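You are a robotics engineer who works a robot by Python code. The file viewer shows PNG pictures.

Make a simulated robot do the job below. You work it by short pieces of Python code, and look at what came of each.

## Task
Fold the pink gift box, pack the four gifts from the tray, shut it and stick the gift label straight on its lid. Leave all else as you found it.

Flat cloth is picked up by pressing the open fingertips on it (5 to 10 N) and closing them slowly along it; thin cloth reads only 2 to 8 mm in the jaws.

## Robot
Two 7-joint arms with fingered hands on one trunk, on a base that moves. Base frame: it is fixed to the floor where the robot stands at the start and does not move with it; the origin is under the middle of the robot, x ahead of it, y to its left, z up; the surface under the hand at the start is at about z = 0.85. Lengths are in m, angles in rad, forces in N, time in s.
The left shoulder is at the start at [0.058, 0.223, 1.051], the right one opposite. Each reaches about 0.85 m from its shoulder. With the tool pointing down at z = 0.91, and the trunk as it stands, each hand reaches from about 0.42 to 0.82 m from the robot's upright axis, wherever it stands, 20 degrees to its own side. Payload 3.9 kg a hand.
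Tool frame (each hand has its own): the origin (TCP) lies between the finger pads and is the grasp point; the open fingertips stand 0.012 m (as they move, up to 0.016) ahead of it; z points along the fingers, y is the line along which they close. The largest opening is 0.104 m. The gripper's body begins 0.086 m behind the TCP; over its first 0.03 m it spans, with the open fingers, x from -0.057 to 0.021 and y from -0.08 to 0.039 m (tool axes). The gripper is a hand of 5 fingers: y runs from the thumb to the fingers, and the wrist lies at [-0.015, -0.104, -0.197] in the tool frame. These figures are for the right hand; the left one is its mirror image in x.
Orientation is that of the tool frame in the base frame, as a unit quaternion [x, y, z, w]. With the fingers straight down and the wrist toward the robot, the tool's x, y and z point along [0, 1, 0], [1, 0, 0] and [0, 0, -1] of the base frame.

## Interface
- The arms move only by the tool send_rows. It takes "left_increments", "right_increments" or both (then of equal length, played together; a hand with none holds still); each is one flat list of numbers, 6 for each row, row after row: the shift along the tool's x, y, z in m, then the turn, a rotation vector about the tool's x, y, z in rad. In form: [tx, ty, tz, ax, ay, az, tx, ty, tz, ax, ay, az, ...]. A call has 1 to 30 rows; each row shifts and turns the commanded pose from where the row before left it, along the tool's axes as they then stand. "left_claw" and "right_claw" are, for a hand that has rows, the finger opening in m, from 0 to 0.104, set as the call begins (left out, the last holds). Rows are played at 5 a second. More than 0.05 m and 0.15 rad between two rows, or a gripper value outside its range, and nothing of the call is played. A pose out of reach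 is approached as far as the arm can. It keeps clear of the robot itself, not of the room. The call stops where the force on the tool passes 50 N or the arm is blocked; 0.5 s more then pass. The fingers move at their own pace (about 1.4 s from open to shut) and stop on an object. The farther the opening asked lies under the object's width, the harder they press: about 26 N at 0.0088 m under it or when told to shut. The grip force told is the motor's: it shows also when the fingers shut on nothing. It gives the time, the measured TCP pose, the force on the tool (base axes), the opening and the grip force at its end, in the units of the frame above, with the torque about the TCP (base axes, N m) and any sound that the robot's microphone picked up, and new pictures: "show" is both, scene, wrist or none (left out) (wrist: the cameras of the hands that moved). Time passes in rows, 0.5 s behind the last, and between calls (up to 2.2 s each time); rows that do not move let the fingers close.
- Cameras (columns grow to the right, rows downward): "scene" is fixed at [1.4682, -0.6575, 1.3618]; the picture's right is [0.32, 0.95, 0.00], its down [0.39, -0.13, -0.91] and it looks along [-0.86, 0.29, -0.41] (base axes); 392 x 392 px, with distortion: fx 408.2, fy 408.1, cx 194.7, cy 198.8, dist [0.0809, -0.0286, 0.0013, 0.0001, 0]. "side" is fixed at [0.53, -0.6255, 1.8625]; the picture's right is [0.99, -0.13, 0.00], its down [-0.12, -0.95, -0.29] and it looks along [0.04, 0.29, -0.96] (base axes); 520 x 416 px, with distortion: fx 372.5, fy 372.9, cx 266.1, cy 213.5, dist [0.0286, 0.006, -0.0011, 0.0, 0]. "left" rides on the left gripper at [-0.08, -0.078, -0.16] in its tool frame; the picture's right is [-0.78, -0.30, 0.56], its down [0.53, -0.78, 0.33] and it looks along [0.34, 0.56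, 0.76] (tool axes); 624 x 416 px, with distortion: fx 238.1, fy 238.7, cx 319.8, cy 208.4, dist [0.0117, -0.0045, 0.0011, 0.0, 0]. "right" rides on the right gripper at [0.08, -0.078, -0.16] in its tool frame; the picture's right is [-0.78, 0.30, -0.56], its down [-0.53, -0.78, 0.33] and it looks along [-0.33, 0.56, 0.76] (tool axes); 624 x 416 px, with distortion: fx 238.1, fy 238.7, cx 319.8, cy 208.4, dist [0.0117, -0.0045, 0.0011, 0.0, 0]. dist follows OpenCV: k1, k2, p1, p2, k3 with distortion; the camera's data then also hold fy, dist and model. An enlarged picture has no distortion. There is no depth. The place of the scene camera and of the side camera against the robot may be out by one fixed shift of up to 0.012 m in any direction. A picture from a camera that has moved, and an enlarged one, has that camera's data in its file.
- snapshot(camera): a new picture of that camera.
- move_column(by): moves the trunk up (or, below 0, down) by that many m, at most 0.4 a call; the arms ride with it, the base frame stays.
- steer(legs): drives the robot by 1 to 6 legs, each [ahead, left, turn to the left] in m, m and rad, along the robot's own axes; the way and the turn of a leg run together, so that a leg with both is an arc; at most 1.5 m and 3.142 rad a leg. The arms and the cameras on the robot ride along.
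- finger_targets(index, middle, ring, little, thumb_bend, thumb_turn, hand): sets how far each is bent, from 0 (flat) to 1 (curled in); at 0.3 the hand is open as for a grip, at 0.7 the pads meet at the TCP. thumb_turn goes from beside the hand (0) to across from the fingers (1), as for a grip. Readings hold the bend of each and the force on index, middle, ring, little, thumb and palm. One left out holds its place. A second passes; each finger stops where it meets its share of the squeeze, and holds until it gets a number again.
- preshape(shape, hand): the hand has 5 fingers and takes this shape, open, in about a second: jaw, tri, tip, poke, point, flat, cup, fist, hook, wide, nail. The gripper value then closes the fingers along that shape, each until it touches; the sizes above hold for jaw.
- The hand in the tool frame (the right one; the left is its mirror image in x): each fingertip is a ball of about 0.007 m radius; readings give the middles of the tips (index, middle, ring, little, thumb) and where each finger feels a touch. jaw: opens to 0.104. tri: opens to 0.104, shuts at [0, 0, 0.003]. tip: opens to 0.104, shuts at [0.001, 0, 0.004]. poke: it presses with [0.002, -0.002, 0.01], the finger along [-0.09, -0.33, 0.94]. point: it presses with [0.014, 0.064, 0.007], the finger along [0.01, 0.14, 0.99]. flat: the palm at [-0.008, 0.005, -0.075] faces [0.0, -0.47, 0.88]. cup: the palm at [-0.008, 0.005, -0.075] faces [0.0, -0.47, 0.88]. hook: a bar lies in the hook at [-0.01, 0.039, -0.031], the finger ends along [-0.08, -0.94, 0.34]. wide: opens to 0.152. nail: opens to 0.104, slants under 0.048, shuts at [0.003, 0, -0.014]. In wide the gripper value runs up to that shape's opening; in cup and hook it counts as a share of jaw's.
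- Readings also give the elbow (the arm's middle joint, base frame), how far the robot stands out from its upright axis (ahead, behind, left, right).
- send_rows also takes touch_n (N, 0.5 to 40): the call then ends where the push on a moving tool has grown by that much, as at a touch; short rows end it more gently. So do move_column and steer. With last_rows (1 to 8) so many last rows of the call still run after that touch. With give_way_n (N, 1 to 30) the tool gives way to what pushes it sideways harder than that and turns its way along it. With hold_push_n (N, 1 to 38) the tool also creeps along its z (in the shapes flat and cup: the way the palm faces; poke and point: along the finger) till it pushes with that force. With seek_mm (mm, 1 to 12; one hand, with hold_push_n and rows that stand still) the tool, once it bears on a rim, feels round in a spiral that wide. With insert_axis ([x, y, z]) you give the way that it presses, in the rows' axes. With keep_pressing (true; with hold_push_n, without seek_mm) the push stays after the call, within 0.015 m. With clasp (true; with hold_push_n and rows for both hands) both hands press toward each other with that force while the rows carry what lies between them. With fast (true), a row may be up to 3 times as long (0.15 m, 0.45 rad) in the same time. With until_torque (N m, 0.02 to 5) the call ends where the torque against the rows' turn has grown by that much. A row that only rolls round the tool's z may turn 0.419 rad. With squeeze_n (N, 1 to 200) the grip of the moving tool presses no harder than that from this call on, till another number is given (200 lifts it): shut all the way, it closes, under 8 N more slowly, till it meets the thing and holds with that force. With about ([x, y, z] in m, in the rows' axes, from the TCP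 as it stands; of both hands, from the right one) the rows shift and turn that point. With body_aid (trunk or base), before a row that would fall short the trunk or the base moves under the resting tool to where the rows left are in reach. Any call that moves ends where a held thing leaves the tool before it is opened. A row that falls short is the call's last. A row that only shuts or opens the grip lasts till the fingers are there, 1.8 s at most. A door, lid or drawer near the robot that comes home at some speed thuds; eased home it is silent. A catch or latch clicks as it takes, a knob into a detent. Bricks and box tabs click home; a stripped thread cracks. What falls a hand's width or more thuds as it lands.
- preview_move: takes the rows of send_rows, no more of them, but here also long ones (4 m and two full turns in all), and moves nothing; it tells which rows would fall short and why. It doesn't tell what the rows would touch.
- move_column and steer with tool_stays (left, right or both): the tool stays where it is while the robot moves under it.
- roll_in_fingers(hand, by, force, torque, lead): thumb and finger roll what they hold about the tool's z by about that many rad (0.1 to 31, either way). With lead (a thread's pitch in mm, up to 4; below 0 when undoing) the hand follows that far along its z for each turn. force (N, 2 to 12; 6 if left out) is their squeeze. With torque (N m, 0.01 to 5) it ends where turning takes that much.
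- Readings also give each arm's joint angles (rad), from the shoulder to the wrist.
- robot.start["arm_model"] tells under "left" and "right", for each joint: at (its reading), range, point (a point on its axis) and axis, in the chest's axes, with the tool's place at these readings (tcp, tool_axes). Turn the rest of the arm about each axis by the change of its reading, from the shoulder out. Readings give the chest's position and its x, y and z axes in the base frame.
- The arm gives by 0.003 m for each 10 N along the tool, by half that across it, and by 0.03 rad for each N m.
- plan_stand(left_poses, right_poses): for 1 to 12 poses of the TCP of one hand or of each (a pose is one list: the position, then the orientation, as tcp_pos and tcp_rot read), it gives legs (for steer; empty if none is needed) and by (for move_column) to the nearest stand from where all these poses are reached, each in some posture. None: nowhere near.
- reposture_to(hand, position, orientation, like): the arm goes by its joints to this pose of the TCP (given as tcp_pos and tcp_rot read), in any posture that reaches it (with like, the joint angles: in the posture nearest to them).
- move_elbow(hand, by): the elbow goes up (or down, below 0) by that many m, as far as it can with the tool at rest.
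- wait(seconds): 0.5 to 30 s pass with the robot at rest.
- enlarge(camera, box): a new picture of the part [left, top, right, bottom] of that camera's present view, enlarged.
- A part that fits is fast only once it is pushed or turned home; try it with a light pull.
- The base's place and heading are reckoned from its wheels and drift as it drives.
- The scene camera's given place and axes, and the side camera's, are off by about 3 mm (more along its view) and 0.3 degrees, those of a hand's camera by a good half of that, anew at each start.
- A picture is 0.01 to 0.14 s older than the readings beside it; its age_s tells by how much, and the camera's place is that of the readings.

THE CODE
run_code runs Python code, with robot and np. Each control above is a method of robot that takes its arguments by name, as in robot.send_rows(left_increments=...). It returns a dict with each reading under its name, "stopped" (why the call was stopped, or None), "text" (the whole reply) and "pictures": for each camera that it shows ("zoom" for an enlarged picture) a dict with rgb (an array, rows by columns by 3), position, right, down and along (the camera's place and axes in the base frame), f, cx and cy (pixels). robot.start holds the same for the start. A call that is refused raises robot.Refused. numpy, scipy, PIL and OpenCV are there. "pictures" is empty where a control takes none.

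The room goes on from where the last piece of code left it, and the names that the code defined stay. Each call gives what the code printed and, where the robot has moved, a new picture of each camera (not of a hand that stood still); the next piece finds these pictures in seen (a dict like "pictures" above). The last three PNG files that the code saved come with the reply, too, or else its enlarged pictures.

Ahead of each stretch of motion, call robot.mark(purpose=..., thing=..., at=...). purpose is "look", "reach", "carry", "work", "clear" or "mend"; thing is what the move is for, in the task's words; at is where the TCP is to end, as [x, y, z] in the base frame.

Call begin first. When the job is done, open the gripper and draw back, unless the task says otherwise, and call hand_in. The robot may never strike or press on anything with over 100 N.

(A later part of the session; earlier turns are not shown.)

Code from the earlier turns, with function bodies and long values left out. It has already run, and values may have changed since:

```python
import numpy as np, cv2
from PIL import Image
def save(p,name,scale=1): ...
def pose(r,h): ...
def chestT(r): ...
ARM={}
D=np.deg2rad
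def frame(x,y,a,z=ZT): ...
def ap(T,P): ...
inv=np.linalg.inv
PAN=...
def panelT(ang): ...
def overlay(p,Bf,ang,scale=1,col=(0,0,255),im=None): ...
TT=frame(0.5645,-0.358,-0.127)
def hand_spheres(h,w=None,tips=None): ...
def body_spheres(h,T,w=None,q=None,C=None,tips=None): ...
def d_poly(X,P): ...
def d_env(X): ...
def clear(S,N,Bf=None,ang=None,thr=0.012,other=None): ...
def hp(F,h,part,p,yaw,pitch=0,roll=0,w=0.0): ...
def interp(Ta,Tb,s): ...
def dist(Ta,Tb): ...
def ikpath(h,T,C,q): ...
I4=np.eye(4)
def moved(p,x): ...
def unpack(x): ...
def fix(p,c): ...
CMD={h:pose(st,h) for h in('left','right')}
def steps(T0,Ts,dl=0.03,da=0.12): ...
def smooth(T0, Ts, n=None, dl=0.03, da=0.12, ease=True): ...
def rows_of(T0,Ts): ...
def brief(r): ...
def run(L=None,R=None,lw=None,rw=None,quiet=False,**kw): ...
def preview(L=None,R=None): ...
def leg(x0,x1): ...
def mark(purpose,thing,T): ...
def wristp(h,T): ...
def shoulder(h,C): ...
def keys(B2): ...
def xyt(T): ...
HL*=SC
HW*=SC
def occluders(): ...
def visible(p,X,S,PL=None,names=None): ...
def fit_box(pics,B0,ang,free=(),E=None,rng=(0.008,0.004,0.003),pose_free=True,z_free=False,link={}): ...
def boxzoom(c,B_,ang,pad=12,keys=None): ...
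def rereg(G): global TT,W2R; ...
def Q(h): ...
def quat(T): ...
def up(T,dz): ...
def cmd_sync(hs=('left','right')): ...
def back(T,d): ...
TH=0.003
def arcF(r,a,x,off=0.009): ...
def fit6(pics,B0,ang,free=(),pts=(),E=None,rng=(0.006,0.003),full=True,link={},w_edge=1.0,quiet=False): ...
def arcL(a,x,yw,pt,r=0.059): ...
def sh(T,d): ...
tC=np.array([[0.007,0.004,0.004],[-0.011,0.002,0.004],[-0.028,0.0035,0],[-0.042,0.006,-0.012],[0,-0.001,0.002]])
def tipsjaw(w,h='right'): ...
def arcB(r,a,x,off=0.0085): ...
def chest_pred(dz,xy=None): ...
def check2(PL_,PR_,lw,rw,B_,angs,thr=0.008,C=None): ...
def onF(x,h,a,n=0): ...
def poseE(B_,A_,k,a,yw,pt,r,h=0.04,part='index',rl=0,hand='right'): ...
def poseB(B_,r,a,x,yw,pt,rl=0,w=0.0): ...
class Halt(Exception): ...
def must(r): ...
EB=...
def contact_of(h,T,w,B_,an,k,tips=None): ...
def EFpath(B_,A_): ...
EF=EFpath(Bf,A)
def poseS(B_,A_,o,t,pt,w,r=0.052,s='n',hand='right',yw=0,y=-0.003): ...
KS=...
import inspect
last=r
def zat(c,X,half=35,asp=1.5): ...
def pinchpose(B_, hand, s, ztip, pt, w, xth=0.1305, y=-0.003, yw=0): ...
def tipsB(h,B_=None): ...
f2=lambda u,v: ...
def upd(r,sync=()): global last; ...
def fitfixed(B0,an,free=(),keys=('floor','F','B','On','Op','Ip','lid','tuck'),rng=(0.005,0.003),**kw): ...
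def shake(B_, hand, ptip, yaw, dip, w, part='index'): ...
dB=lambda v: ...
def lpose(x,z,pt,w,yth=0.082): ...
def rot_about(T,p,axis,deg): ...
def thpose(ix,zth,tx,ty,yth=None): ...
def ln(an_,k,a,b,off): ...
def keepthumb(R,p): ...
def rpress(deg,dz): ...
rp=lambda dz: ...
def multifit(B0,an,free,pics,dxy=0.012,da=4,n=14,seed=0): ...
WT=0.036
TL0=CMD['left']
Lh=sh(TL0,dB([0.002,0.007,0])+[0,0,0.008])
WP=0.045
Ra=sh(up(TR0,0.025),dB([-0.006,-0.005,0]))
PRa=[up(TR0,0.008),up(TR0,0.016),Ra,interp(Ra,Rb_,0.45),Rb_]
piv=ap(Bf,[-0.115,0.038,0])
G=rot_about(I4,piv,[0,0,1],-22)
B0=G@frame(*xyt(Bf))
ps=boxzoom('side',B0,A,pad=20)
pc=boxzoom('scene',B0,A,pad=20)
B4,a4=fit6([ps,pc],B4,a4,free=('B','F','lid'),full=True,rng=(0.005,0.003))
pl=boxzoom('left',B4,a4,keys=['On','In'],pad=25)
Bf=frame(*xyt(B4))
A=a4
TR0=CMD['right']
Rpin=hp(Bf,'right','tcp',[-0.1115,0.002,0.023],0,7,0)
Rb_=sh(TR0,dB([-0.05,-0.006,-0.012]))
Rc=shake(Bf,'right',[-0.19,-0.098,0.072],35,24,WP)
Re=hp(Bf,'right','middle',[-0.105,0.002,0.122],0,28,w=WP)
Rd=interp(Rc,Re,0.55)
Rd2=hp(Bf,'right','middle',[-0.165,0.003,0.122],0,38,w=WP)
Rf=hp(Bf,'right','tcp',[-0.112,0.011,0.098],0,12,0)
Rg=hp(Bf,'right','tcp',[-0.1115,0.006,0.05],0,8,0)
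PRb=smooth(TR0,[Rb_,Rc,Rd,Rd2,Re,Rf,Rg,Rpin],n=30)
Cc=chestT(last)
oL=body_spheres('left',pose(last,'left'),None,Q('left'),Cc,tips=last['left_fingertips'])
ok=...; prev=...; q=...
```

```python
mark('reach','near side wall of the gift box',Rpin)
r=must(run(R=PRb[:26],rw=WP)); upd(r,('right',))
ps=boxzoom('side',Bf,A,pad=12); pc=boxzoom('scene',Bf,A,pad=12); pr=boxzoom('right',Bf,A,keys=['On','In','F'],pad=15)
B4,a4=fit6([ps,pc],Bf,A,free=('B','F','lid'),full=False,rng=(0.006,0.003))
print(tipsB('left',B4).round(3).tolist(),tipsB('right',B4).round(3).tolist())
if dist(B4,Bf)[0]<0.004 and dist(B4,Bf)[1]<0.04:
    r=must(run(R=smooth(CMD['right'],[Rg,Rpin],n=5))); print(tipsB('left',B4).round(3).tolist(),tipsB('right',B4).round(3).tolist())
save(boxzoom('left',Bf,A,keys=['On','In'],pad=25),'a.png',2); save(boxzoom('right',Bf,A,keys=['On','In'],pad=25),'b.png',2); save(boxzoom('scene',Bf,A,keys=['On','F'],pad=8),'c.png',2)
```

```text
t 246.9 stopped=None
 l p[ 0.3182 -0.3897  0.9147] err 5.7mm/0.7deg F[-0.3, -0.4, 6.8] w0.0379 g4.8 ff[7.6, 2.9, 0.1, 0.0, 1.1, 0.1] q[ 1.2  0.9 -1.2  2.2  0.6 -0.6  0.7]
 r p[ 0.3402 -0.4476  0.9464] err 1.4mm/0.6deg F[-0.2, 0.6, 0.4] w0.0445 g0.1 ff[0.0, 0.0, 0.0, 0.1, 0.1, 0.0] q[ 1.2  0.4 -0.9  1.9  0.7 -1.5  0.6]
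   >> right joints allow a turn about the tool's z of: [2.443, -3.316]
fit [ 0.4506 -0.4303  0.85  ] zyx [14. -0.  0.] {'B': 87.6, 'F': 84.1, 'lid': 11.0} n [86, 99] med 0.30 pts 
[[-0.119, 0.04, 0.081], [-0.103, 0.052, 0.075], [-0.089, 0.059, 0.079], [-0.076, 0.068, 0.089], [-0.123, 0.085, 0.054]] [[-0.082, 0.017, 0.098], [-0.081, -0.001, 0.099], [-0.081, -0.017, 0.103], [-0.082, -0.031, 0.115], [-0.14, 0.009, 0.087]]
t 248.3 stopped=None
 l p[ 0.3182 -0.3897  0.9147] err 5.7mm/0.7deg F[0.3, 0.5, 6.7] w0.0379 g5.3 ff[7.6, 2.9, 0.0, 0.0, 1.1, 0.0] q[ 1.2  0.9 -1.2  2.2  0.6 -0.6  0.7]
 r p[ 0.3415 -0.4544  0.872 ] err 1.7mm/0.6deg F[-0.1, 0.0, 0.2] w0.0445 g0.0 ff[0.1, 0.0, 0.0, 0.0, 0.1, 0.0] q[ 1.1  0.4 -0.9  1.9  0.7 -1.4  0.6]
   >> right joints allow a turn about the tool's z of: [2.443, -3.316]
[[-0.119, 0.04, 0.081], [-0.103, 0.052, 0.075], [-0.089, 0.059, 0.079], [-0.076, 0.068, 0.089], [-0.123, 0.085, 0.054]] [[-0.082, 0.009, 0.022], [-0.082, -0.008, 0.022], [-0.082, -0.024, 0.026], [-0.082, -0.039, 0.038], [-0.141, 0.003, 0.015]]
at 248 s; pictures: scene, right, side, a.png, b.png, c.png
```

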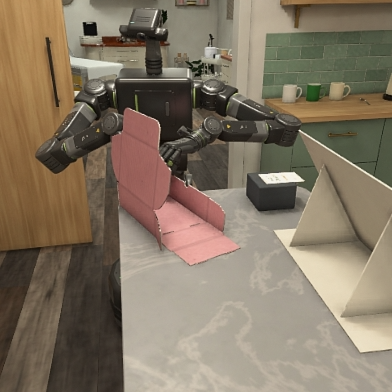

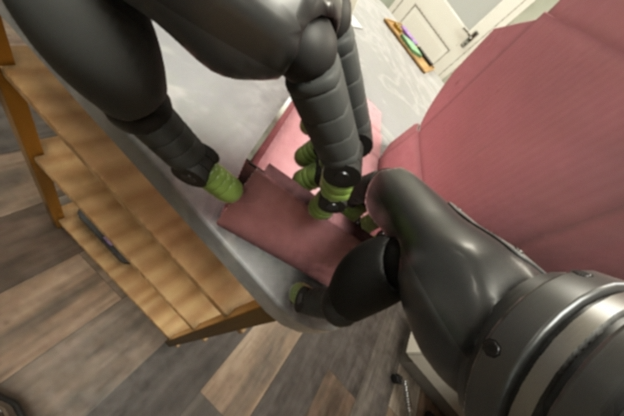

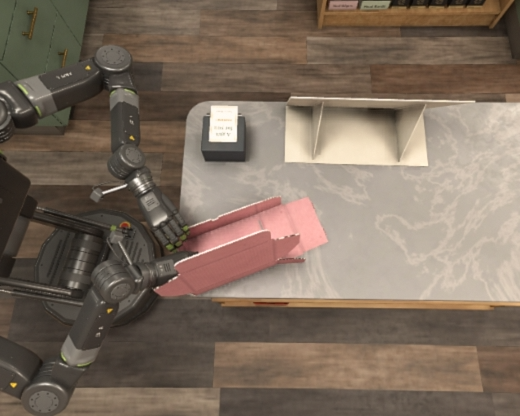

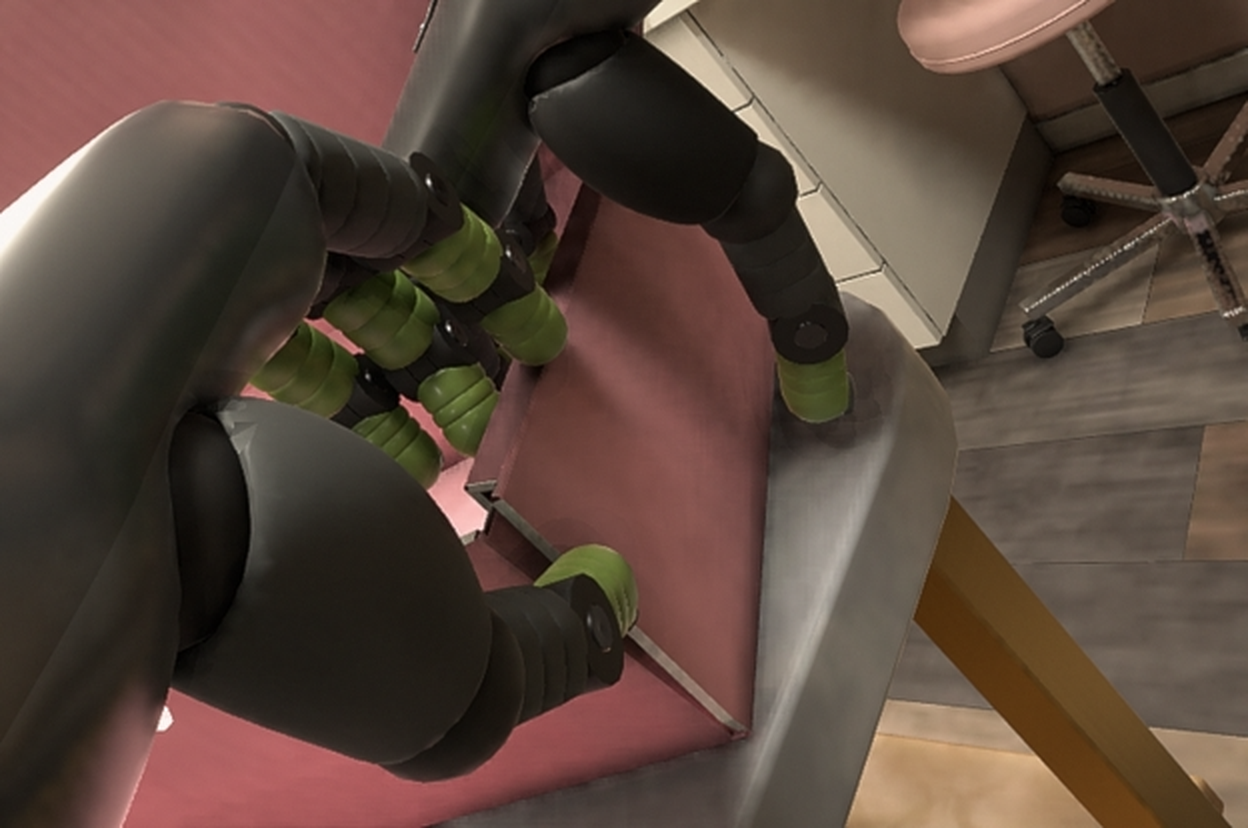

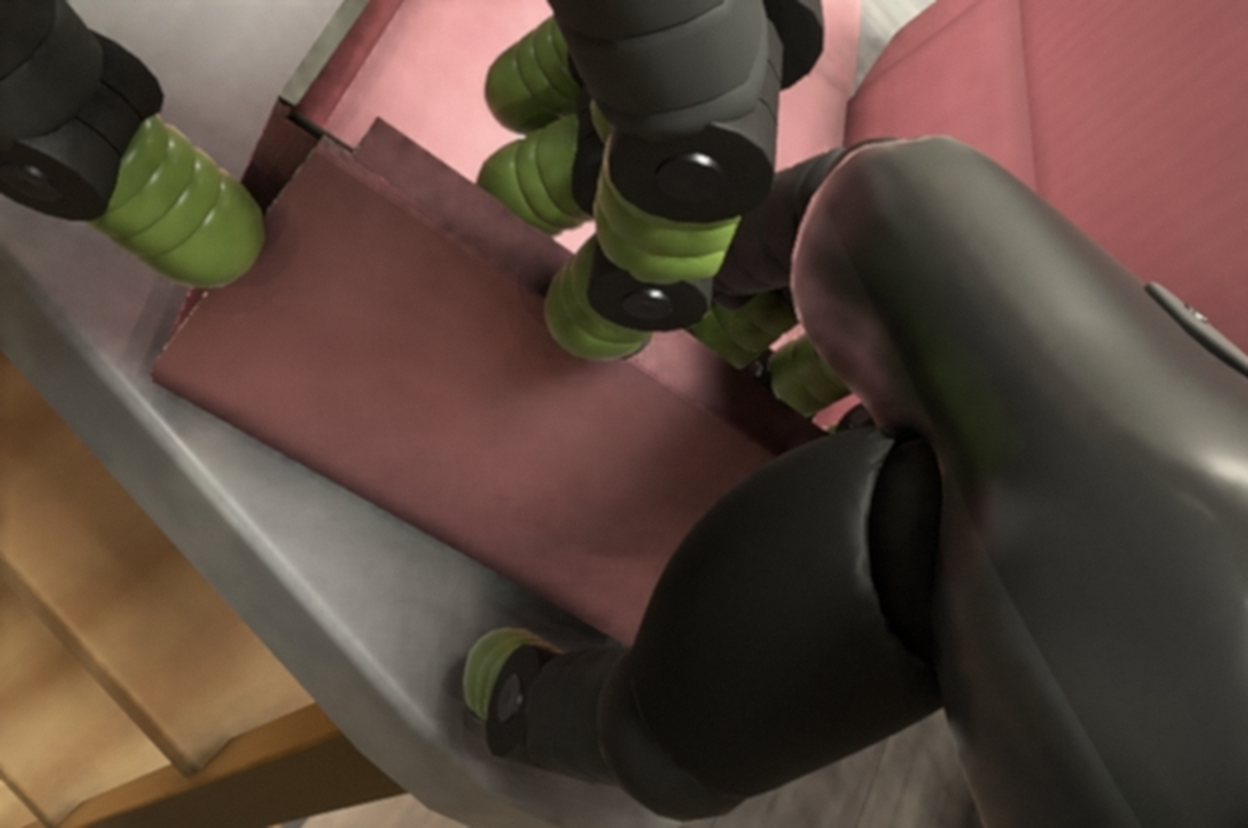

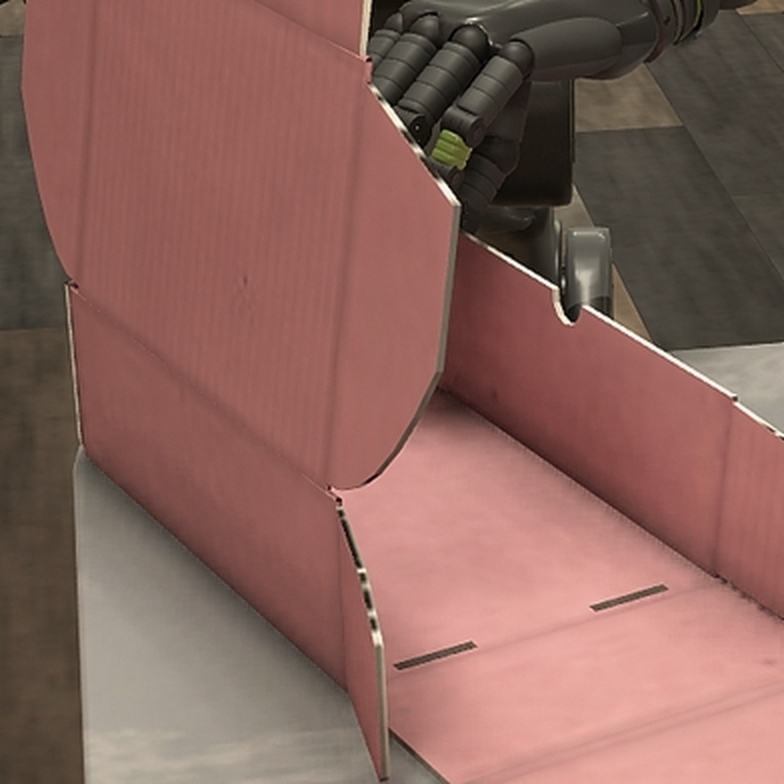

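```python
mark('work','near inner wall of the gift box',Rpin)
r=must(run(R=[CMD['right']]*5,rw=0.0,squeeze_n=8)); print(tipsB('right').round(3).tolist(),[ap(inv(Bf)@pose(last,'right'),t).round(4).tolist() for t in last.get('right_touch',[]) if t is not None])
cmd_sync(('left',)); TL0=CMD['left']
La=sh(TL0,dB([0,0.010,0])+[0,0,0.016]); Lb=hp(Bf,'left','index',[-0.110,0.062,0.096],-98,34,w=WT); Lc=hp(Bf,'left','index',[-0.110,0.056,0.092],-98,34,w=WT)
PL_=[sh(TL0,dB([0,0.003,0])+[0,0,0.008])]+smooth(La,[Lb,Lc],n=6); PL_.insert(1,La)
Cc=chestT(last); oR=body_spheres('right',pose(last,'right'),None,Q('right'),Cc,tips=last['right_fingertips']); q=Q('left')
for i,T in enumerate(PL_):
    q,e,er=ikpath('left',T,Cc,q); print(i,'ik %.0f'%(e*1000),clear(*body_spheres('left',T,WT,q,Cc),Bf,A,0.006,oR))
```

```text
t 250.7 stopped=None
 l p[ 0.3183 -0.3897  0.9147] err 5.6mm/0.6deg F[-0.1, 1.2, 7.6] w0.0379 g4.8 ff[7.7, 2.8, 0.0, 0.0, 1.1, 0.0] q[ 1.2  0.9 -1.2  2.2  0.6 -0.6  0.7]
 r p[ 0.3415 -0.4544  0.8724] err 1.5mm/0.4deg F[1.0, 0.3, 0.3] w0.0030 g8.1 ff[3.5, 2.1, 1.7, 2.2, 8.8, 0.0] q[ 1.1  0.4 -0.9  1.9  0.7 -1.4  0.6]
   >> right joints allow a turn about the tool's z of: [2.443, -3.316]
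[[-0.103, 0.009, 0.02], [-0.103, -0.007, 0.02], [-0.103, -0.025, 0.023], [-0.105, -0.039, 0.035], [-0.123, 0.003, 0.018]] [[-0.1081, 0.0094, 0.0197], [-0.1082, -0.0081, 0.0201], [-0.1086, -0.0251, 0.0228], [-0.1083, -0.0391, 0.0362], [-0.1177, 0.0034, 0.0173]]
left cmd-meas [ 1.4  0.8 -5.4]
0 ik 0 ['thumbTip-F 3', 'indexTip-eFn -3', 'indexTip-On -6', 'indexTip-Sn -6', 'indexTip-In -3', 'middle-other:palm 23']
1 ik 0 ['indexTip-eFn 5', 'indexTip-On 2', 'indexTip-Sn 1', 'indexTip-In 1', 'index-other:palm 28']
2 ik 0 ['indexTip-Sn 4', 'indexTip-In 4', 'index-other:palm 29']
3 ik 0 ['indexTip-Sn 6', 'indexTip-In 6', 'middle-other:palm 30']
4 ik 0 ['middle-other:palm 29']
5 ik 0 ['middleTip-other:index 28']
6 ik 0 ['middleTip-other:index 27']
7 ik 0 ['thumbTip-F 4', 'indexTip-Sn 5', 'indexTip-In 5', 'middleTip-other:index 21']
at 251 s; pictures: scene, right, side
```

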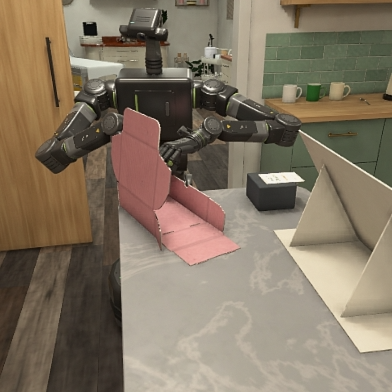

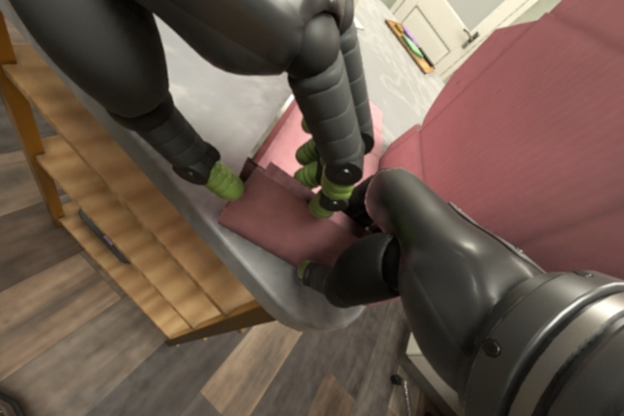

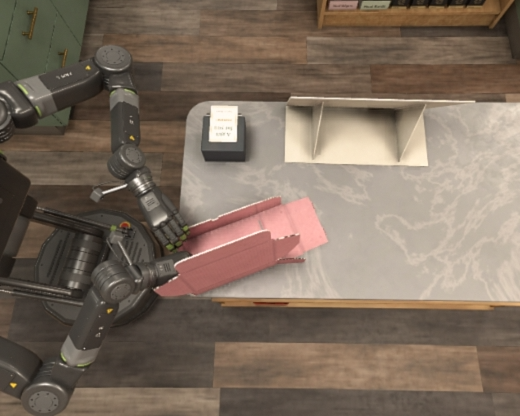

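```python
WT=0.040
La=sh(TL0,dB([0,0.008,0])+[0,0,0.02]); Lb=hp(Bf,'left','index',[-0.108,0.060,0.097],-98,34,w=WT); Lc=hp(Bf,'left','index',[-0.108,0.050,0.093],-98,34,w=WT); Ld=hp(Bf,'left','index',[-0.108,0.035,0.0905],-98,34,w=WT)
PL_=[sh(TL0,dB([0,0.002,0])+[0,0,0.01]),La]+smooth(La,[Lb,Lc],n=5)+[interp(Lc,Ld,s) for s in (0.4,0.72,1)]
q=Q('left')
for i,T in enumerate(PL_[-3:]):
    q,e,er=ikpath('left',T,Cc,q); print(i,'ik %.0f'%(e*1000),clear(*body_spheres('left',T,WT,q,Cc),Bf,A,0.006,oR))
mark('work','front wall of the gift box',Ld)
r=must(run(L=PL_,lw=WT)); print(tipsB('left').round(3).tolist(),tipsB('right').round(3).tolist())
save(boxzoom('left',Bf,A,keys=['On','In'],pad=25),'a.png',2); save(boxzoom('right',Bf,A,keys=['On','In'],pad=25),'b.png',2)
```

```text
0 ik 0 ['thumbTip-F -4', 'indexTip-Sn 5', 'indexTip-In 5', 'middleTip-other:index 10']
1 ik 0 ['thumbTip-F -9', 'indexTip-Sn 4', 'indexTip-In 4', 'middle-other:index 5']
2 ik 0 ['thumb-F -8', 'indexTip-Sn 4', 'indexTip-In 4', 'middle-other:index 0']
t 253.2 stopped=None
 l p[ 0.3406 -0.3957  0.9294] err 2.3mm/0.9deg F[-0.9, 4.3, 2.3] w0.0414 g0.1 ff[0.0, 0.0, 0.1, 0.0, 3.3, 0.0] q[ 1.5  0.9 -1.4  1.9  1.9 -0.4 -0.5]
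 r p[ 0.3422 -0.4555  0.8725] err 0.6mm/0.5deg F[0.8, -2.4, 0.3] w0.0029 g8.1 ff[4.7, 1.4, 1.0, 0.6, 8.0, 0.0] q[ 1.1  0.4 -0.9  1.9  0.7 -1.4  0.6]
   >> left joints allow a turn about the tool's z of: [2.793, 0.0]
[[-0.107, 0.037, 0.091], [-0.091, 0.034, 0.091], [-0.075, 0.033, 0.094], [-0.059, 0.036, 0.105], [-0.096, 0.083, 0.061]] [[-0.102, 0.008, 0.02], [-0.103, -0.01, 0.02], [-0.103, -0.026, 0.023], [-0.105, -0.04, 0.035], [-0.123, 0.002, 0.018]]
at 253 s; pictures: scene, left, side, a.png, b.png
```

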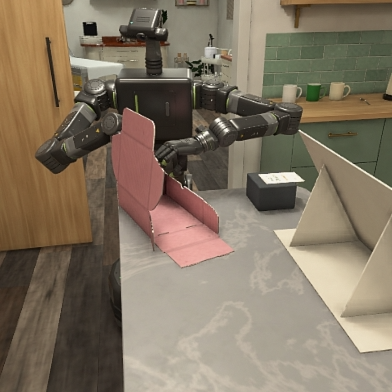

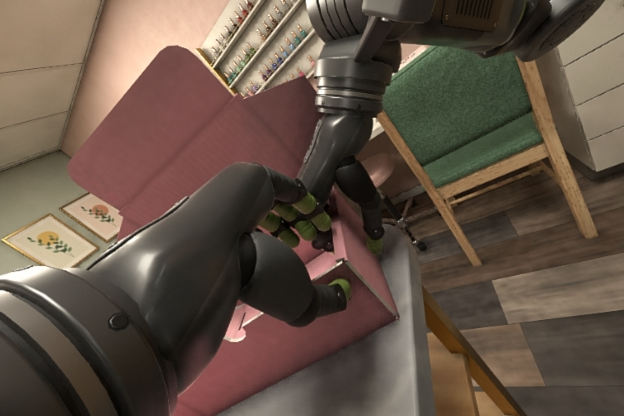

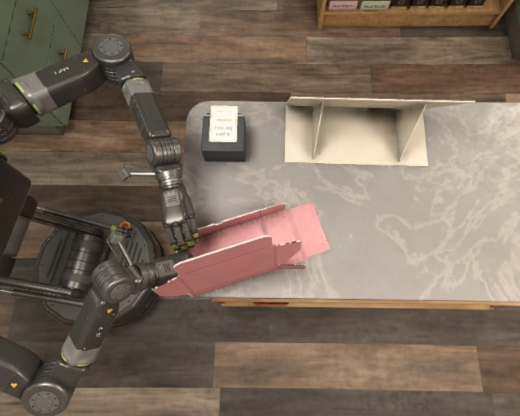

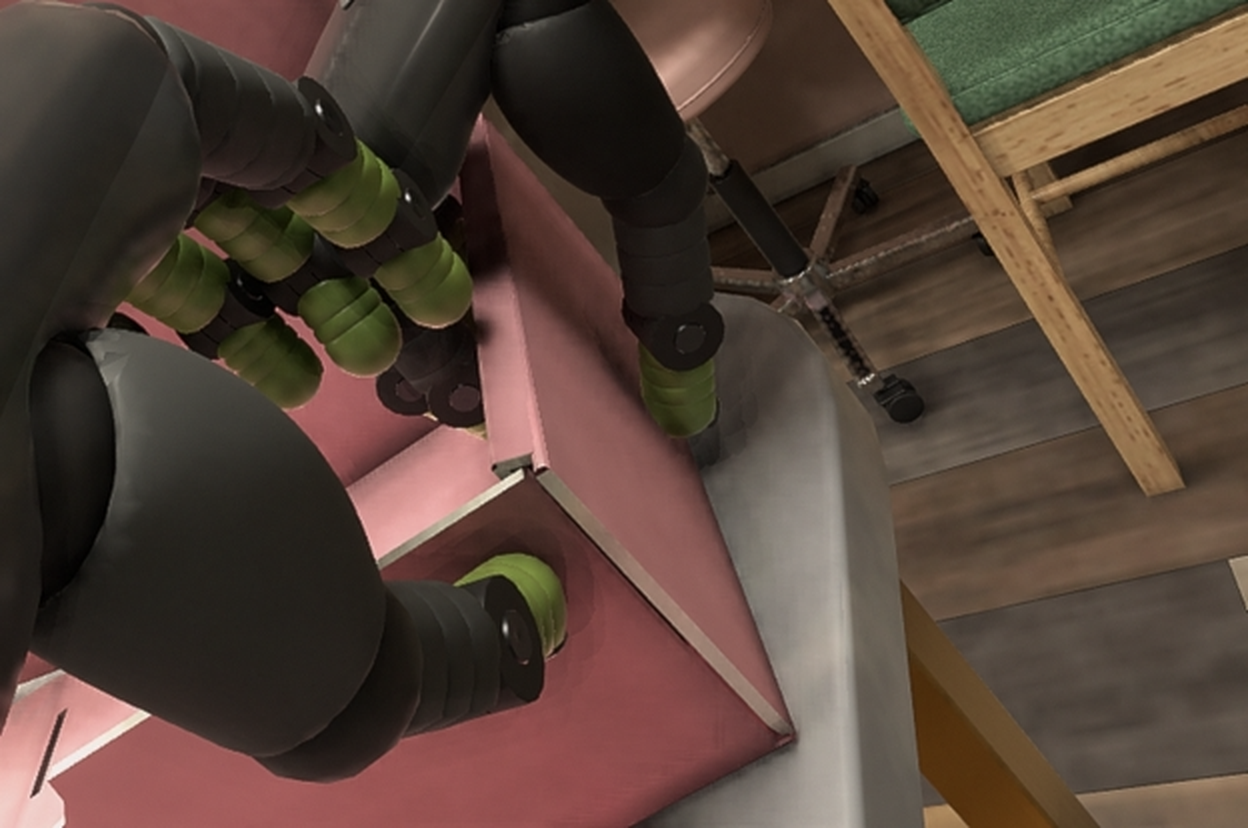

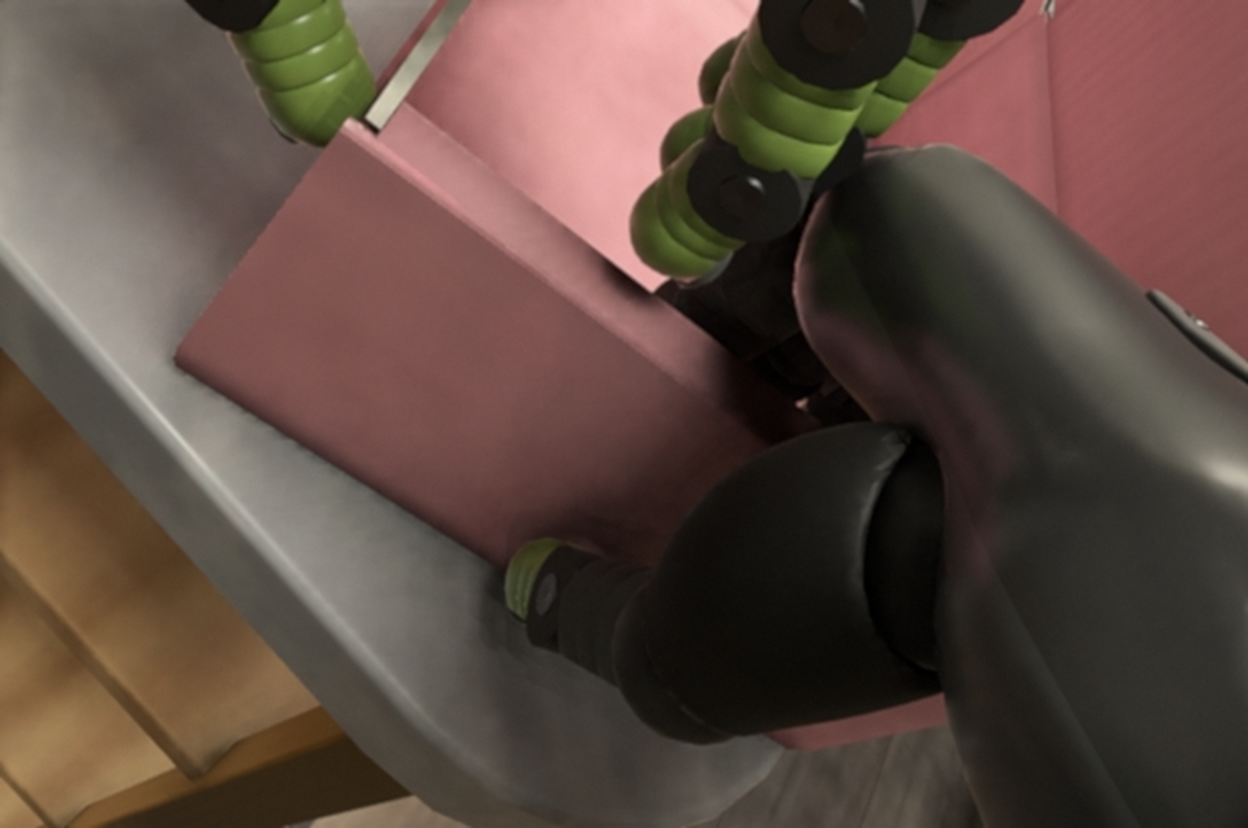

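```python
TL0=CMD['left']; L1=sh(TL0,dB([-0.003,0.001,0])+[0,0,-0.004]); L2=sh(L1,dB([0.002,0.002,0])+[0,0,-0.022]); TR0=CMD['right']
mark('work','top of the near side wall of the gift box',L2)
r=run(L=[L1]+[interp(L1,L2,s) for s in (0.25,0.5,0.75,1)],R=[TR0]+[up(TR0,-0.007*s) for s in (0.25,0.5,0.75,1)]); print(tipsB('left').round(3).tolist(),tipsB('right').round(3).tolist())
print([ap(inv(Bf)@pose(last,h),t).round(4).tolist() for h in('left','right') for t in last.get(h+'_touch',[]) if t is not None])
save(boxzoom('left',Bf,A,keys=['On','In'],pad=25),'a.png',2); save(zat('left',ap(Bf,[-0.113,0.075,0.07]),16),'c.png',1)
```

```text
t 254.8 stopped=None
 l p[ 0.3383 -0.3919  0.9142] err 12.6mm/1.1deg F[-1.7, 8.6, 17.1] w0.0416 g5.6 ff[16.7, 0.1, 0.0, 0.0, 2.6, 0.0] q[ 1.4  0.9 -1.4  1.9  2.  -0.4 -0.6]
 r p[ 0.3427 -0.4547  0.8702] err 4.4mm/0.5deg F[-0.6, -4.7, 7.3] w0.0035 g7.7 ff[5.1, 1.4, 1.3, 1.1, 10.1, 0.0] q[ 1.1  0.4 -0.9  1.8  0.7 -1.4  0.6]
   >> left joints allow a turn about the tool's z of: [2.793, 0.0]
   >> right joints allow a turn about the tool's z of: [1.047, -3.316]
   >> heard: click, click
[[-0.11, 0.034, 0.081], [-0.092, 0.04, 0.075], [-0.075, 0.041, 0.079], [-0.06, 0.044, 0.09], [-0.097, 0.082, 0.047]] [[-0.102, 0.008, 0.017], [-0.101, -0.008, 0.017], [-0.103, -0.024, 0.021], [-0.104, -0.041, 0.034], [-0.122, 0.003, 0.015]]
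[[-0.1082, 0.0305, 0.077], [-0.0977, 0.0774, 0.0467], [-0.1066, 0.0086, 0.0186], [-0.1069, -0.0083, 0.0177], [-0.1088, -0.0243, 0.0212], [-0.1098, -0.0407, 0.033], [-0.1161, 0.0022, 0.0164]]
at 255 s; pictures: scene, left, side, a.png, c.png
```

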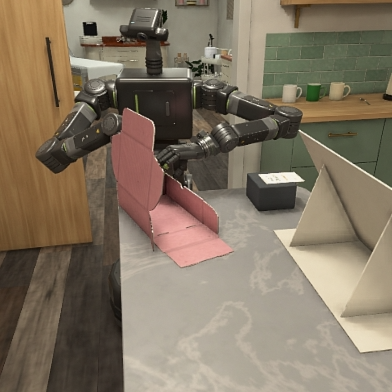

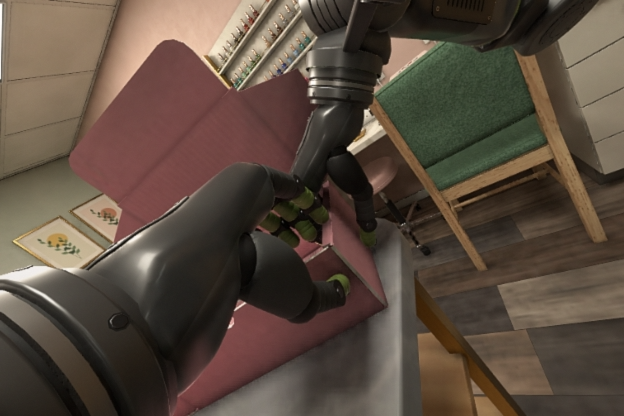

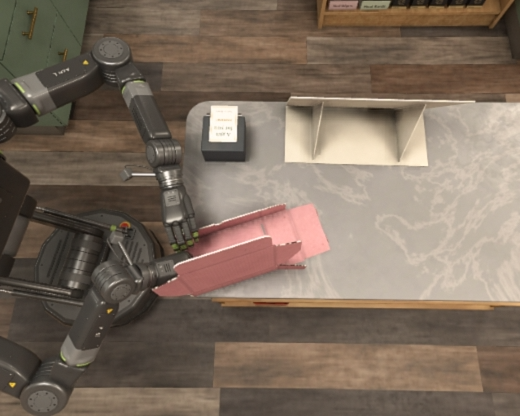

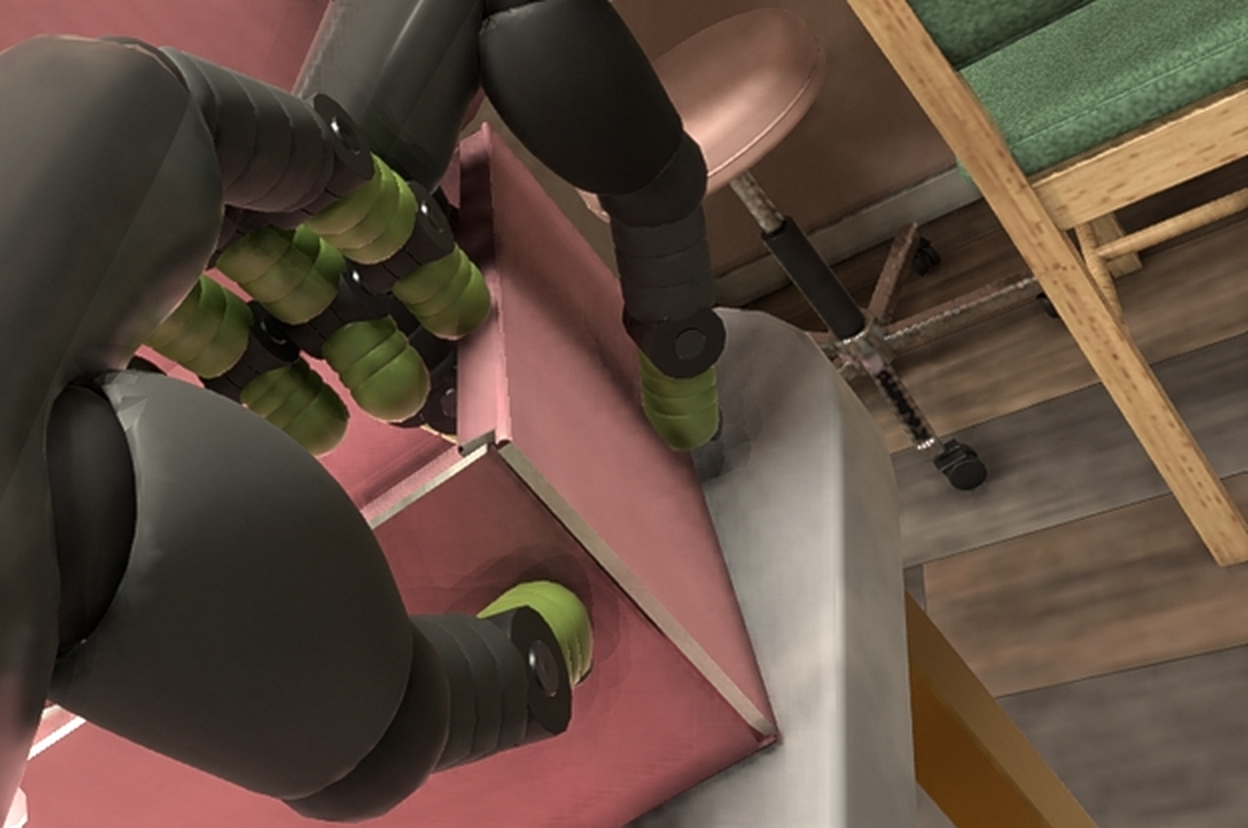

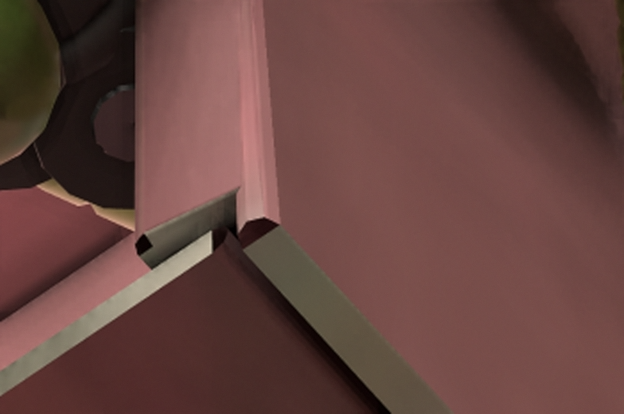

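```python
ps=boxzoom('side',Bf,A,pad=20); pc=boxzoom('scene',Bf,A,pad=20)
B4,a4=multifit(rot_about(I4,ap(Bf,[-0.115,0,0]),[0,0,1],-2.5)@Bf,dict(A,F=90,B=88,Sn=90,In=90,On=90,eFn=90,eBn=90),('B','F','lid'),[ps,pc],dxy=0.004,da=2,n=5); Bf=B4; A=a4
print(xyt(inv(TT)@Bf))
def desc(T,B_,hand='right',w=0):
    M=inv(B_)@T; R=M[:3,:3]; return ap(M,tipsjaw(w,hand)[0]).round(3).tolist(),'z',R[:,2].round(2).tolist(),'y',R[:,1].round(2).tolist()
print(type(EB),len(EB),type(EF),len(EF))
for nm,L_ in(('EB',EB),('EF',EF)):
    for e in L_: print(nm,{k:round(float(v)) for k,v in e[1].items()},e[0][:3,3].round(3),e[0][:3,2].round(2),e[0][:3,1].round(2))
for e in KS[:9]: print('KS',e[1],{k:round(float(v)) for k,v in e[2].items() if k in('On','Sn')},e[0][:3,3].round(3),e[0][:3,2].round(2))
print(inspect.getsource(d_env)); print(tC)
```

```text
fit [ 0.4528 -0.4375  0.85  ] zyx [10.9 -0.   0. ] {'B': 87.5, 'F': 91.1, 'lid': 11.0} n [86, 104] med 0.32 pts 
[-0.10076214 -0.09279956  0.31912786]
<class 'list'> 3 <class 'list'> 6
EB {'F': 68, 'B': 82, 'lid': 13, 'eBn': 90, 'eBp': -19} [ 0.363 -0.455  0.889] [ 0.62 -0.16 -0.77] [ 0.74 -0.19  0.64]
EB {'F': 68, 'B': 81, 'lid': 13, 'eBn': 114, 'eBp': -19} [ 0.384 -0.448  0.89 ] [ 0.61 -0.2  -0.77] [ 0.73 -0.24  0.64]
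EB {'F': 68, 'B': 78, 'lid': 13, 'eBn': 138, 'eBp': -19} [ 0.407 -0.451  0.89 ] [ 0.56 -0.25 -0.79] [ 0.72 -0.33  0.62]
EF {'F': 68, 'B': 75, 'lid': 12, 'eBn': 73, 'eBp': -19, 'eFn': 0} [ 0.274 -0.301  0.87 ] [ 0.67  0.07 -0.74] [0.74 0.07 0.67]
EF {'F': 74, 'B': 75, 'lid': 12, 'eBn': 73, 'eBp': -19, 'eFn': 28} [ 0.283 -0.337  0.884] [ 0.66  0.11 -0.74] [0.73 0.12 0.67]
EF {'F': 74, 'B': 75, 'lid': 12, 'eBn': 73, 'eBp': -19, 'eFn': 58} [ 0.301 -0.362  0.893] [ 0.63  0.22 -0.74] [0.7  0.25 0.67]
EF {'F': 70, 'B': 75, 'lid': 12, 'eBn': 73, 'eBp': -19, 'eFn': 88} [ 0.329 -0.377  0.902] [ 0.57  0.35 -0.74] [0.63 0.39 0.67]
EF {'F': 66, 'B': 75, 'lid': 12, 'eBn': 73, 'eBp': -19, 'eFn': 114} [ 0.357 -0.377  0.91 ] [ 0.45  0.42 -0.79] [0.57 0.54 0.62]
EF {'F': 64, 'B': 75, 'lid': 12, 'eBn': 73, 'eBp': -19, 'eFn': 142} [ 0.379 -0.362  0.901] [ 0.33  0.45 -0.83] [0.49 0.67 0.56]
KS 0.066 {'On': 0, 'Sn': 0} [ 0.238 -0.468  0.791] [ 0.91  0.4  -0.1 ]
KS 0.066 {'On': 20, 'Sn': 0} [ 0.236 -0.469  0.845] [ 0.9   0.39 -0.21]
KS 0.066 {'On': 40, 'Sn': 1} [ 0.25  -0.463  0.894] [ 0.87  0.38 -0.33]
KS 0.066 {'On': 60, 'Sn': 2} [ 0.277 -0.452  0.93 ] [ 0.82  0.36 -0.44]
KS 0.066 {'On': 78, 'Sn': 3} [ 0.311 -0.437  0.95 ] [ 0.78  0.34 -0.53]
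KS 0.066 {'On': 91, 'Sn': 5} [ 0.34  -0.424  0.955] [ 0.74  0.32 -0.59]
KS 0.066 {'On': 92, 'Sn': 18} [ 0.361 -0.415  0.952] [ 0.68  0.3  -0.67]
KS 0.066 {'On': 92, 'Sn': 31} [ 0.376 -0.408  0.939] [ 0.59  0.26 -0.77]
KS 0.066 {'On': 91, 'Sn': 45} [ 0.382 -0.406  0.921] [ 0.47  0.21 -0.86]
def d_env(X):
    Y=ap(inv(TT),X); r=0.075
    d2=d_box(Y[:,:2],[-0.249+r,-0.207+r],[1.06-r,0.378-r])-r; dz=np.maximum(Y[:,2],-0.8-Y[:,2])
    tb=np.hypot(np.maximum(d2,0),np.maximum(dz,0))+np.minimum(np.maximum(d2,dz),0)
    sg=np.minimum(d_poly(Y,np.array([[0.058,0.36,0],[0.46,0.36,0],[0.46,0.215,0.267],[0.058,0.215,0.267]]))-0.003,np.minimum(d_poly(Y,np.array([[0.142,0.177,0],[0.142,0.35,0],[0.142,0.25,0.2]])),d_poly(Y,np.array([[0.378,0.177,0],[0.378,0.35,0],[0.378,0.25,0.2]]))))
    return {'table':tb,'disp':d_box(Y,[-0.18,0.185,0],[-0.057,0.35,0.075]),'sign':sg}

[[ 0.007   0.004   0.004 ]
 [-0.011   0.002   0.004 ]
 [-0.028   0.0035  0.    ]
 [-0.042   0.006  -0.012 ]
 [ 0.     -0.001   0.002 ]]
at 255 s; pictures: 743_zoom.png, 745_zoom.png
```

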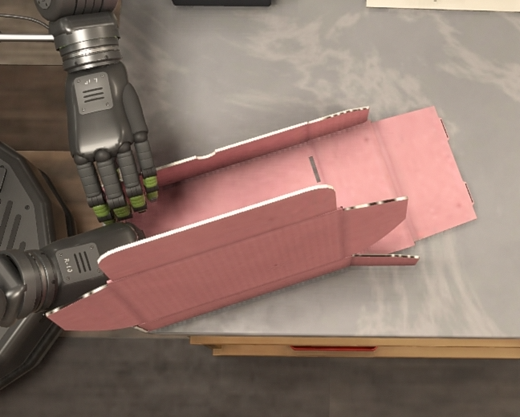

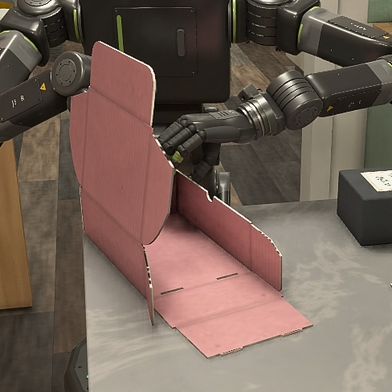

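```python
Cc=chestT(last)
def Tbox(x,y,a): return TT@frame(x,y,D(a),0)
AN=dict(F=86,B=86,lid=-15,Sn=90,In=90,On=90,eFn=90,eBn=90,eBp=73,eFp=73)
def margin(h,q):
    L=np.array(ARM[h]['lim']); return np.minimum(q-L[:,0],L[:,1]-q).min()
SK=[(0,0,84),(20,0,78),(40,2,71),(60,4,64),(78,6,58),(91,10,54),(92,36,48),(92,62,40),(91,90,31)]
for (x,y,a) in [(-0.13,-0.09,120),(-0.12,-0.09,130),(-0.11,-0.08,140),(-0.11,-0.07,150)]:
    B_=Tbox(x,y,a); print('---',x,y,a,B_[2,3], 'flap corners T',ap(inv(TT)@B_,[[0.27,0.07,0],[0.27,-0.07,0],[0.118,0.078,0],[-0.118,0.078,0]])[:,:2].round(3).tolist())
    Th=hp(B_,'right','middle',[-0.03,0.033,0.0105],-90,-15,w=0.09); qr,e,er=ikpath('right',Th,Cc,Q('right')); oR=body_spheres('right',Th,0.09,qr,Cc); print('R hold %.0f'%(e*1000),qr.round(1),clear(*oR,B_,AN,0.006))
    q=Q('left')
    seq=[poseS(B_,AN,o,t,pt,0.066,s='p',hand='left') for o,t,pt in SK]
    for (T,w,an) in seq[::2]:
        q,e,er=ikpath('left',T,Cc,q); print('  On',an['Op'],'%.0f/%.0f'%(e*1000,np.rad2deg(er)),q.round(1),clear(*body_spheres('left',T,w,q,Cc),B_,an,0.004,oR))
    T=hp(B_,'left','tcp',[0.1135,0.003,0.023],180,5); q,e,er=ikpath('left',T,Cc,q); print('  pinch','%.0f/%.0f'%(e*1000,np.rad2deg(er)),q.round(1))
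    Tt=hp(B_,'right','index',[0.110,0.04,0.089],-82,34,w=0.04); qr,e,er=ikpath('right',Tt,Cc,qr); print('  R top %.0f'%(e*1000),qr.round(1),clear(*body_spheres('right',Tt,0.04,qr,Cc),B_,dict(AN,Op=90,Sp=90,Ip=90),0.004,body_spheres('left',T,0.005,q,Cc)))
```

```text
--- -0.13 -0.09 120 0.8500000703072966 flap corners T [[-0.326, 0.109], [-0.204, 0.179], [-0.257, -0.027], [-0.139, -0.231]]
R hold 0 [ 1.4  0.3 -1.   1.4  1.1 -1.6  0.3] ['middleTip-table 4', 'middleTip-floor 1']
  On 0 0/0 [ 0.   0.3  0.3  1.5  2.5 -1.3 -1.9] ['littleTip-table -20', 'middle-Ip 0']
  On 40 0/0 [ 0.   0.4  0.3  2.   2.1 -1.  -1.4] ['middleTip-Ip 0']
  On 78 0/0 [ 0.3  0.6  0.   2.1  1.7 -0.7 -0.8] ['middleTip-Ip 0']
  On 92 0/0 [ 0.6  0.7 -0.2  2.   1.4 -0.8 -0.4] ['middleTip-Ip 0']
  On 91 0/0 [ 0.8  0.6 -0.4  2.   1.2 -1.  -0.2] ['thumbTip-Op 3', 'middleTip-Ip 0']
  pinch 0/0 [ 1.   0.6 -0.7  1.8  1.1 -1.4 -0.1]
  R top 0 [ 1.1  0.4 -1.   2.1  0.5 -0.9  0.6] ['thumbTip-F -5', 'middle-other:index 6']
--- -0.12 -0.09 130 0.8500000703072966 flap corners T [[-0.347, 0.072], [-0.24, 0.162], [-0.256, -0.05], [-0.104, -0.231]]
R hold 0 [ 1.4  0.3 -1.1  1.3  1.2 -1.5 -0. ] ['middleTip-table 4', 'middleTip-floor 1']
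  On 0 0/0 [-0.1  0.1  0.3  1.7  2.4 -1.1 -2. ] ['middle-Ip 0']
  On 40 0/0 [-0.1  0.3  0.3  2.2  2.  -0.7 -1.4] ['middleTip-Ip 0']
  On 78 0/0 [ 0.2  0.6 -0.   2.3  1.2 -0.5 -0.3] ['middleTip-Ip 0']
  On 92 0/0 [ 0.5  0.5 -0.2  2.2  0.9 -0.8 -0.1] ['middleTip-Ip 0']
  On 91 0/0 [ 0.7  0.5 -0.4  2.1  0.8 -1.1  0. ] ['thumbTip-Op 3', 'middleTip-Ip 0']
  pinch 0/0 [ 0.9  0.5 -0.6  1.9  0.9 -1.5  0.1]
  R top 0 [ 1.   0.5 -0.9  2.   0.9 -0.8  0.2] ['thumbTip-F -5', 'middle-other:index 6']
--- -0.11 -0.08 140 0.8500000703072966 flap corners T [[-0.362, 0.04], [-0.272, 0.147], [-0.251, -0.064], [-0.07, -0.216]]
R hold 0 [ 1.5  0.2 -1.1  1.1  1.3 -1.5 -0.3] ['middleTip-table 4', 'middleTip-floor 1']
  On 0 0/0 [-0.3 -0.1  0.3  1.8  2.3 -1.  -2.1] ['middle-Ip 0']
  On 40 0/0 [-0.3  0.2  0.1  2.3  1.9 -0.4 -1.4] ['middleTip-Ip 0']
  On 78 0/0 [ 0.1  0.2  0.   2.4  0.8 -0.8 -0.3] ['middleTip-Ip 0']
  On 92 0/0 [ 0.4  0.2 -0.1  2.3  0.6 -1.1 -0.2] ['middleTip-Ip 0']
  On 91 0/0 [ 0.6  0.2 -0.2  2.1  0.5 -1.3 -0. ] ['thumbTip-Op 3', 'middleTip-Ip 0']
  pinch 0/0 [ 0.8  0.3 -0.4  2.   0.6 -1.7  0.2]
  R top 0 [ 1.   0.5 -0.8  1.8  1.3 -0.8 -0.2] ['thumbTip-F -5', 'middle-other:index 6']
--- -0.11 -0.07 150 0.8500000703072966 flap corners T [[-0.379, 0.004], [-0.309, 0.126], [-0.251, -0.079], [-0.047, -0.197]]
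R hold 0 [ 1.5  0.1 -1.1  0.9  1.3 -1.5 -0.5] ['middleTip-table 4', 'middleTip-floor 1']
  On 0 0/0 [ 0.6  0.9 -1.8  1.9  1.3  1.5 -0.9] ['middle-Ip 0']
  On 40 0/0 [ 0.7  1.1 -1.5  2.4  1.7  1.2 -1.2] ['middleTip-Ip 0']
  On 78 5/0 [ 1.   1.  -1.3  2.5  2.5  1.  -1.6] ['middleTip-Ip 0']
  On 92 3/1 [ 2.2  0.6 -2.5  2.4  2.8  1.2 -0.8] ['middleTip-Ip 0']
  On 91 24/10 [ 2.2  0.7 -2.5  2.2  2.8  0.9 -0.8] ['thumbTip-Op 3', 'middleTip-Ip 0']
  pinch 47/22 [ 2.2  0.6 -2.5  1.8  2.8  0.1 -0.6]
  R top 0 [ 1.   0.5 -0.8  1.7  1.6 -0.9 -0.6] ['thumbTip-F -5', 'middle-other:index 6']
at 255 s; pictures: none, as the robot has not moved
```

```python
import itertools,time
def mind(S,B_,an,skip=()):
    ds=d_env(S[:,:3]); out={k:(d-S[:,3]).min() for k,d in ds.items()}; Ts=panelT(an)
    for k in PAN:
        if k in skip: continue
        P=ap(B_@Ts[k],np.c_[np.array(PAN[k][3]),np.full(len(PAN[k][3]),-TH/2)]); out[k]=(d_poly(S[:,:3],P)-TH/2-S[:,3]).min()
    return out
def plan_ear(B_,A_,k,angs,oth,C,q0,yaws,pitches,rolls,parts,rs=(0.052,),hs=(0.045,),hand='left'):
    layers=[]
    S0,N0=hand_spheres(hand,0)
    for a in angs:
        L=[]
        for yw,pt,rl,part,r,h in itertools.product(yaws,pitches,rolls,parts,rs,hs):
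            T,an=poseE(B_,A_,k,a,yw,pt,r,h,part,rl,hand)
            S=np.c_[ap(T,S0[:,:3]),S0[:,3]]
            nm,xy=contact_of(hand,T,0,B_,an,k); rr=abs(xy[0])-HL; hh=abs(xy[1])-HW
            if not(0.034<rr<0.064 and 0.015<hh<0.058): continue
            d=mind(S,B_,an,(k,)); m=min(min(v-(0.02 if kk in('sign','disp') else 0) for kk,v in d.items()),(np.linalg.norm(S[:,None,:3]-oth[0][None,:,:3],axis=2)-S[:,None,3]-oth[0][None,:,3]).min()-0.005)
            if m<0.003: continue
            L.append((T,an,(yw,pt,rl,part,nm),100*max(0,0.014-m)+(0 if 'Tip' in nm else 0.3),m))
        print(a,len(L),end='; '); layers.append(L)
    cost=[np.array([l[3] for l in layers[0]])]; bk=[]
    for L0_,L1_ in zip(layers,layers[1:]):
        Dm=np.array([[ (lambda d:(d[0]/0.04)**2*0.3+(d[1]/0.35)**2)(dist(a[0],b[0]))+(a[2][4]!=b[2][4])*0.2 for a in L0_] for b in L1_])+cost[-1][None]
        bk.append(Dm.argmin(1)); cost.append(Dm.min(1)+np.array([l[3] for l in L1_]))
    i=cost[-1].argmin(); path=[i]
    for b in bk[::-1]: i=b[i]; path.append(i)
    path=path[::-1]; out=[layers[j][i] for j,i in enumerate(path)]; q=q0; print('cost %.2f'%cost[-1].min())
    for T,an,d,c,m in out:
        q,e,er=ikpath(hand,T,C,q); print(an[k],d,'m %.0f'%(m*1000),'ik %.0f'%(e*1000),q.round(1))
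    return out
Bt=Tbox(-0.122,-0.09,128)
Th=hp(Bt,'right','middle',[-0.03,0.033,0.0105],-90,-15,w=0.09); qr,e,er=ikpath('right',Th,Cc,Q('right')); oRh=body_spheres('right',Th,0.09,qr,Cc)
t0=time.time()
for lid in (11,-15):
    print('lid',lid)
    EBp=plan_ear(Bt,dict(AN,lid=lid,eFp=0),'eBp',(-19,20,60,100,142),oRh,Cc,np.array([0.6,0.6,-0.2,2.0,1.2,-0.8,-0.3]),(165,180,195),(40,55),(0,),('index',),rs=(0.055,),hs=(0.04,0.05))
print(time.time()-t0)
```

```text
lid 11
-19 0; 20 0; 60 7; 100 2; 142 0; Traceback (most recent call last):
  File "code140", line 37, in <module>
    EBp=plan_ear(Bt,dict(AN,lid=lid,eFp=0),'eBp',(-19,20,60,100,142),oRh,Cc,np.array([0.6,0.6,-0.2,2.0,1.2,-0.8,-0.3]),(165,180,195),(40,55),(0,),('index',),rs=(0.055,),hs=(0.04,0.05))
  File "code140", line 25, in plan_ear
    bk.append(Dm.argmin(1)); cost.append(Dm.min(1)+np.array([l[3] for l in L1_]))
              ~~~~~~~~~^^^
ValueError: attempt to get argmin of an empty sequence
at 255 s; pictures: none, as the robot has not moved
```

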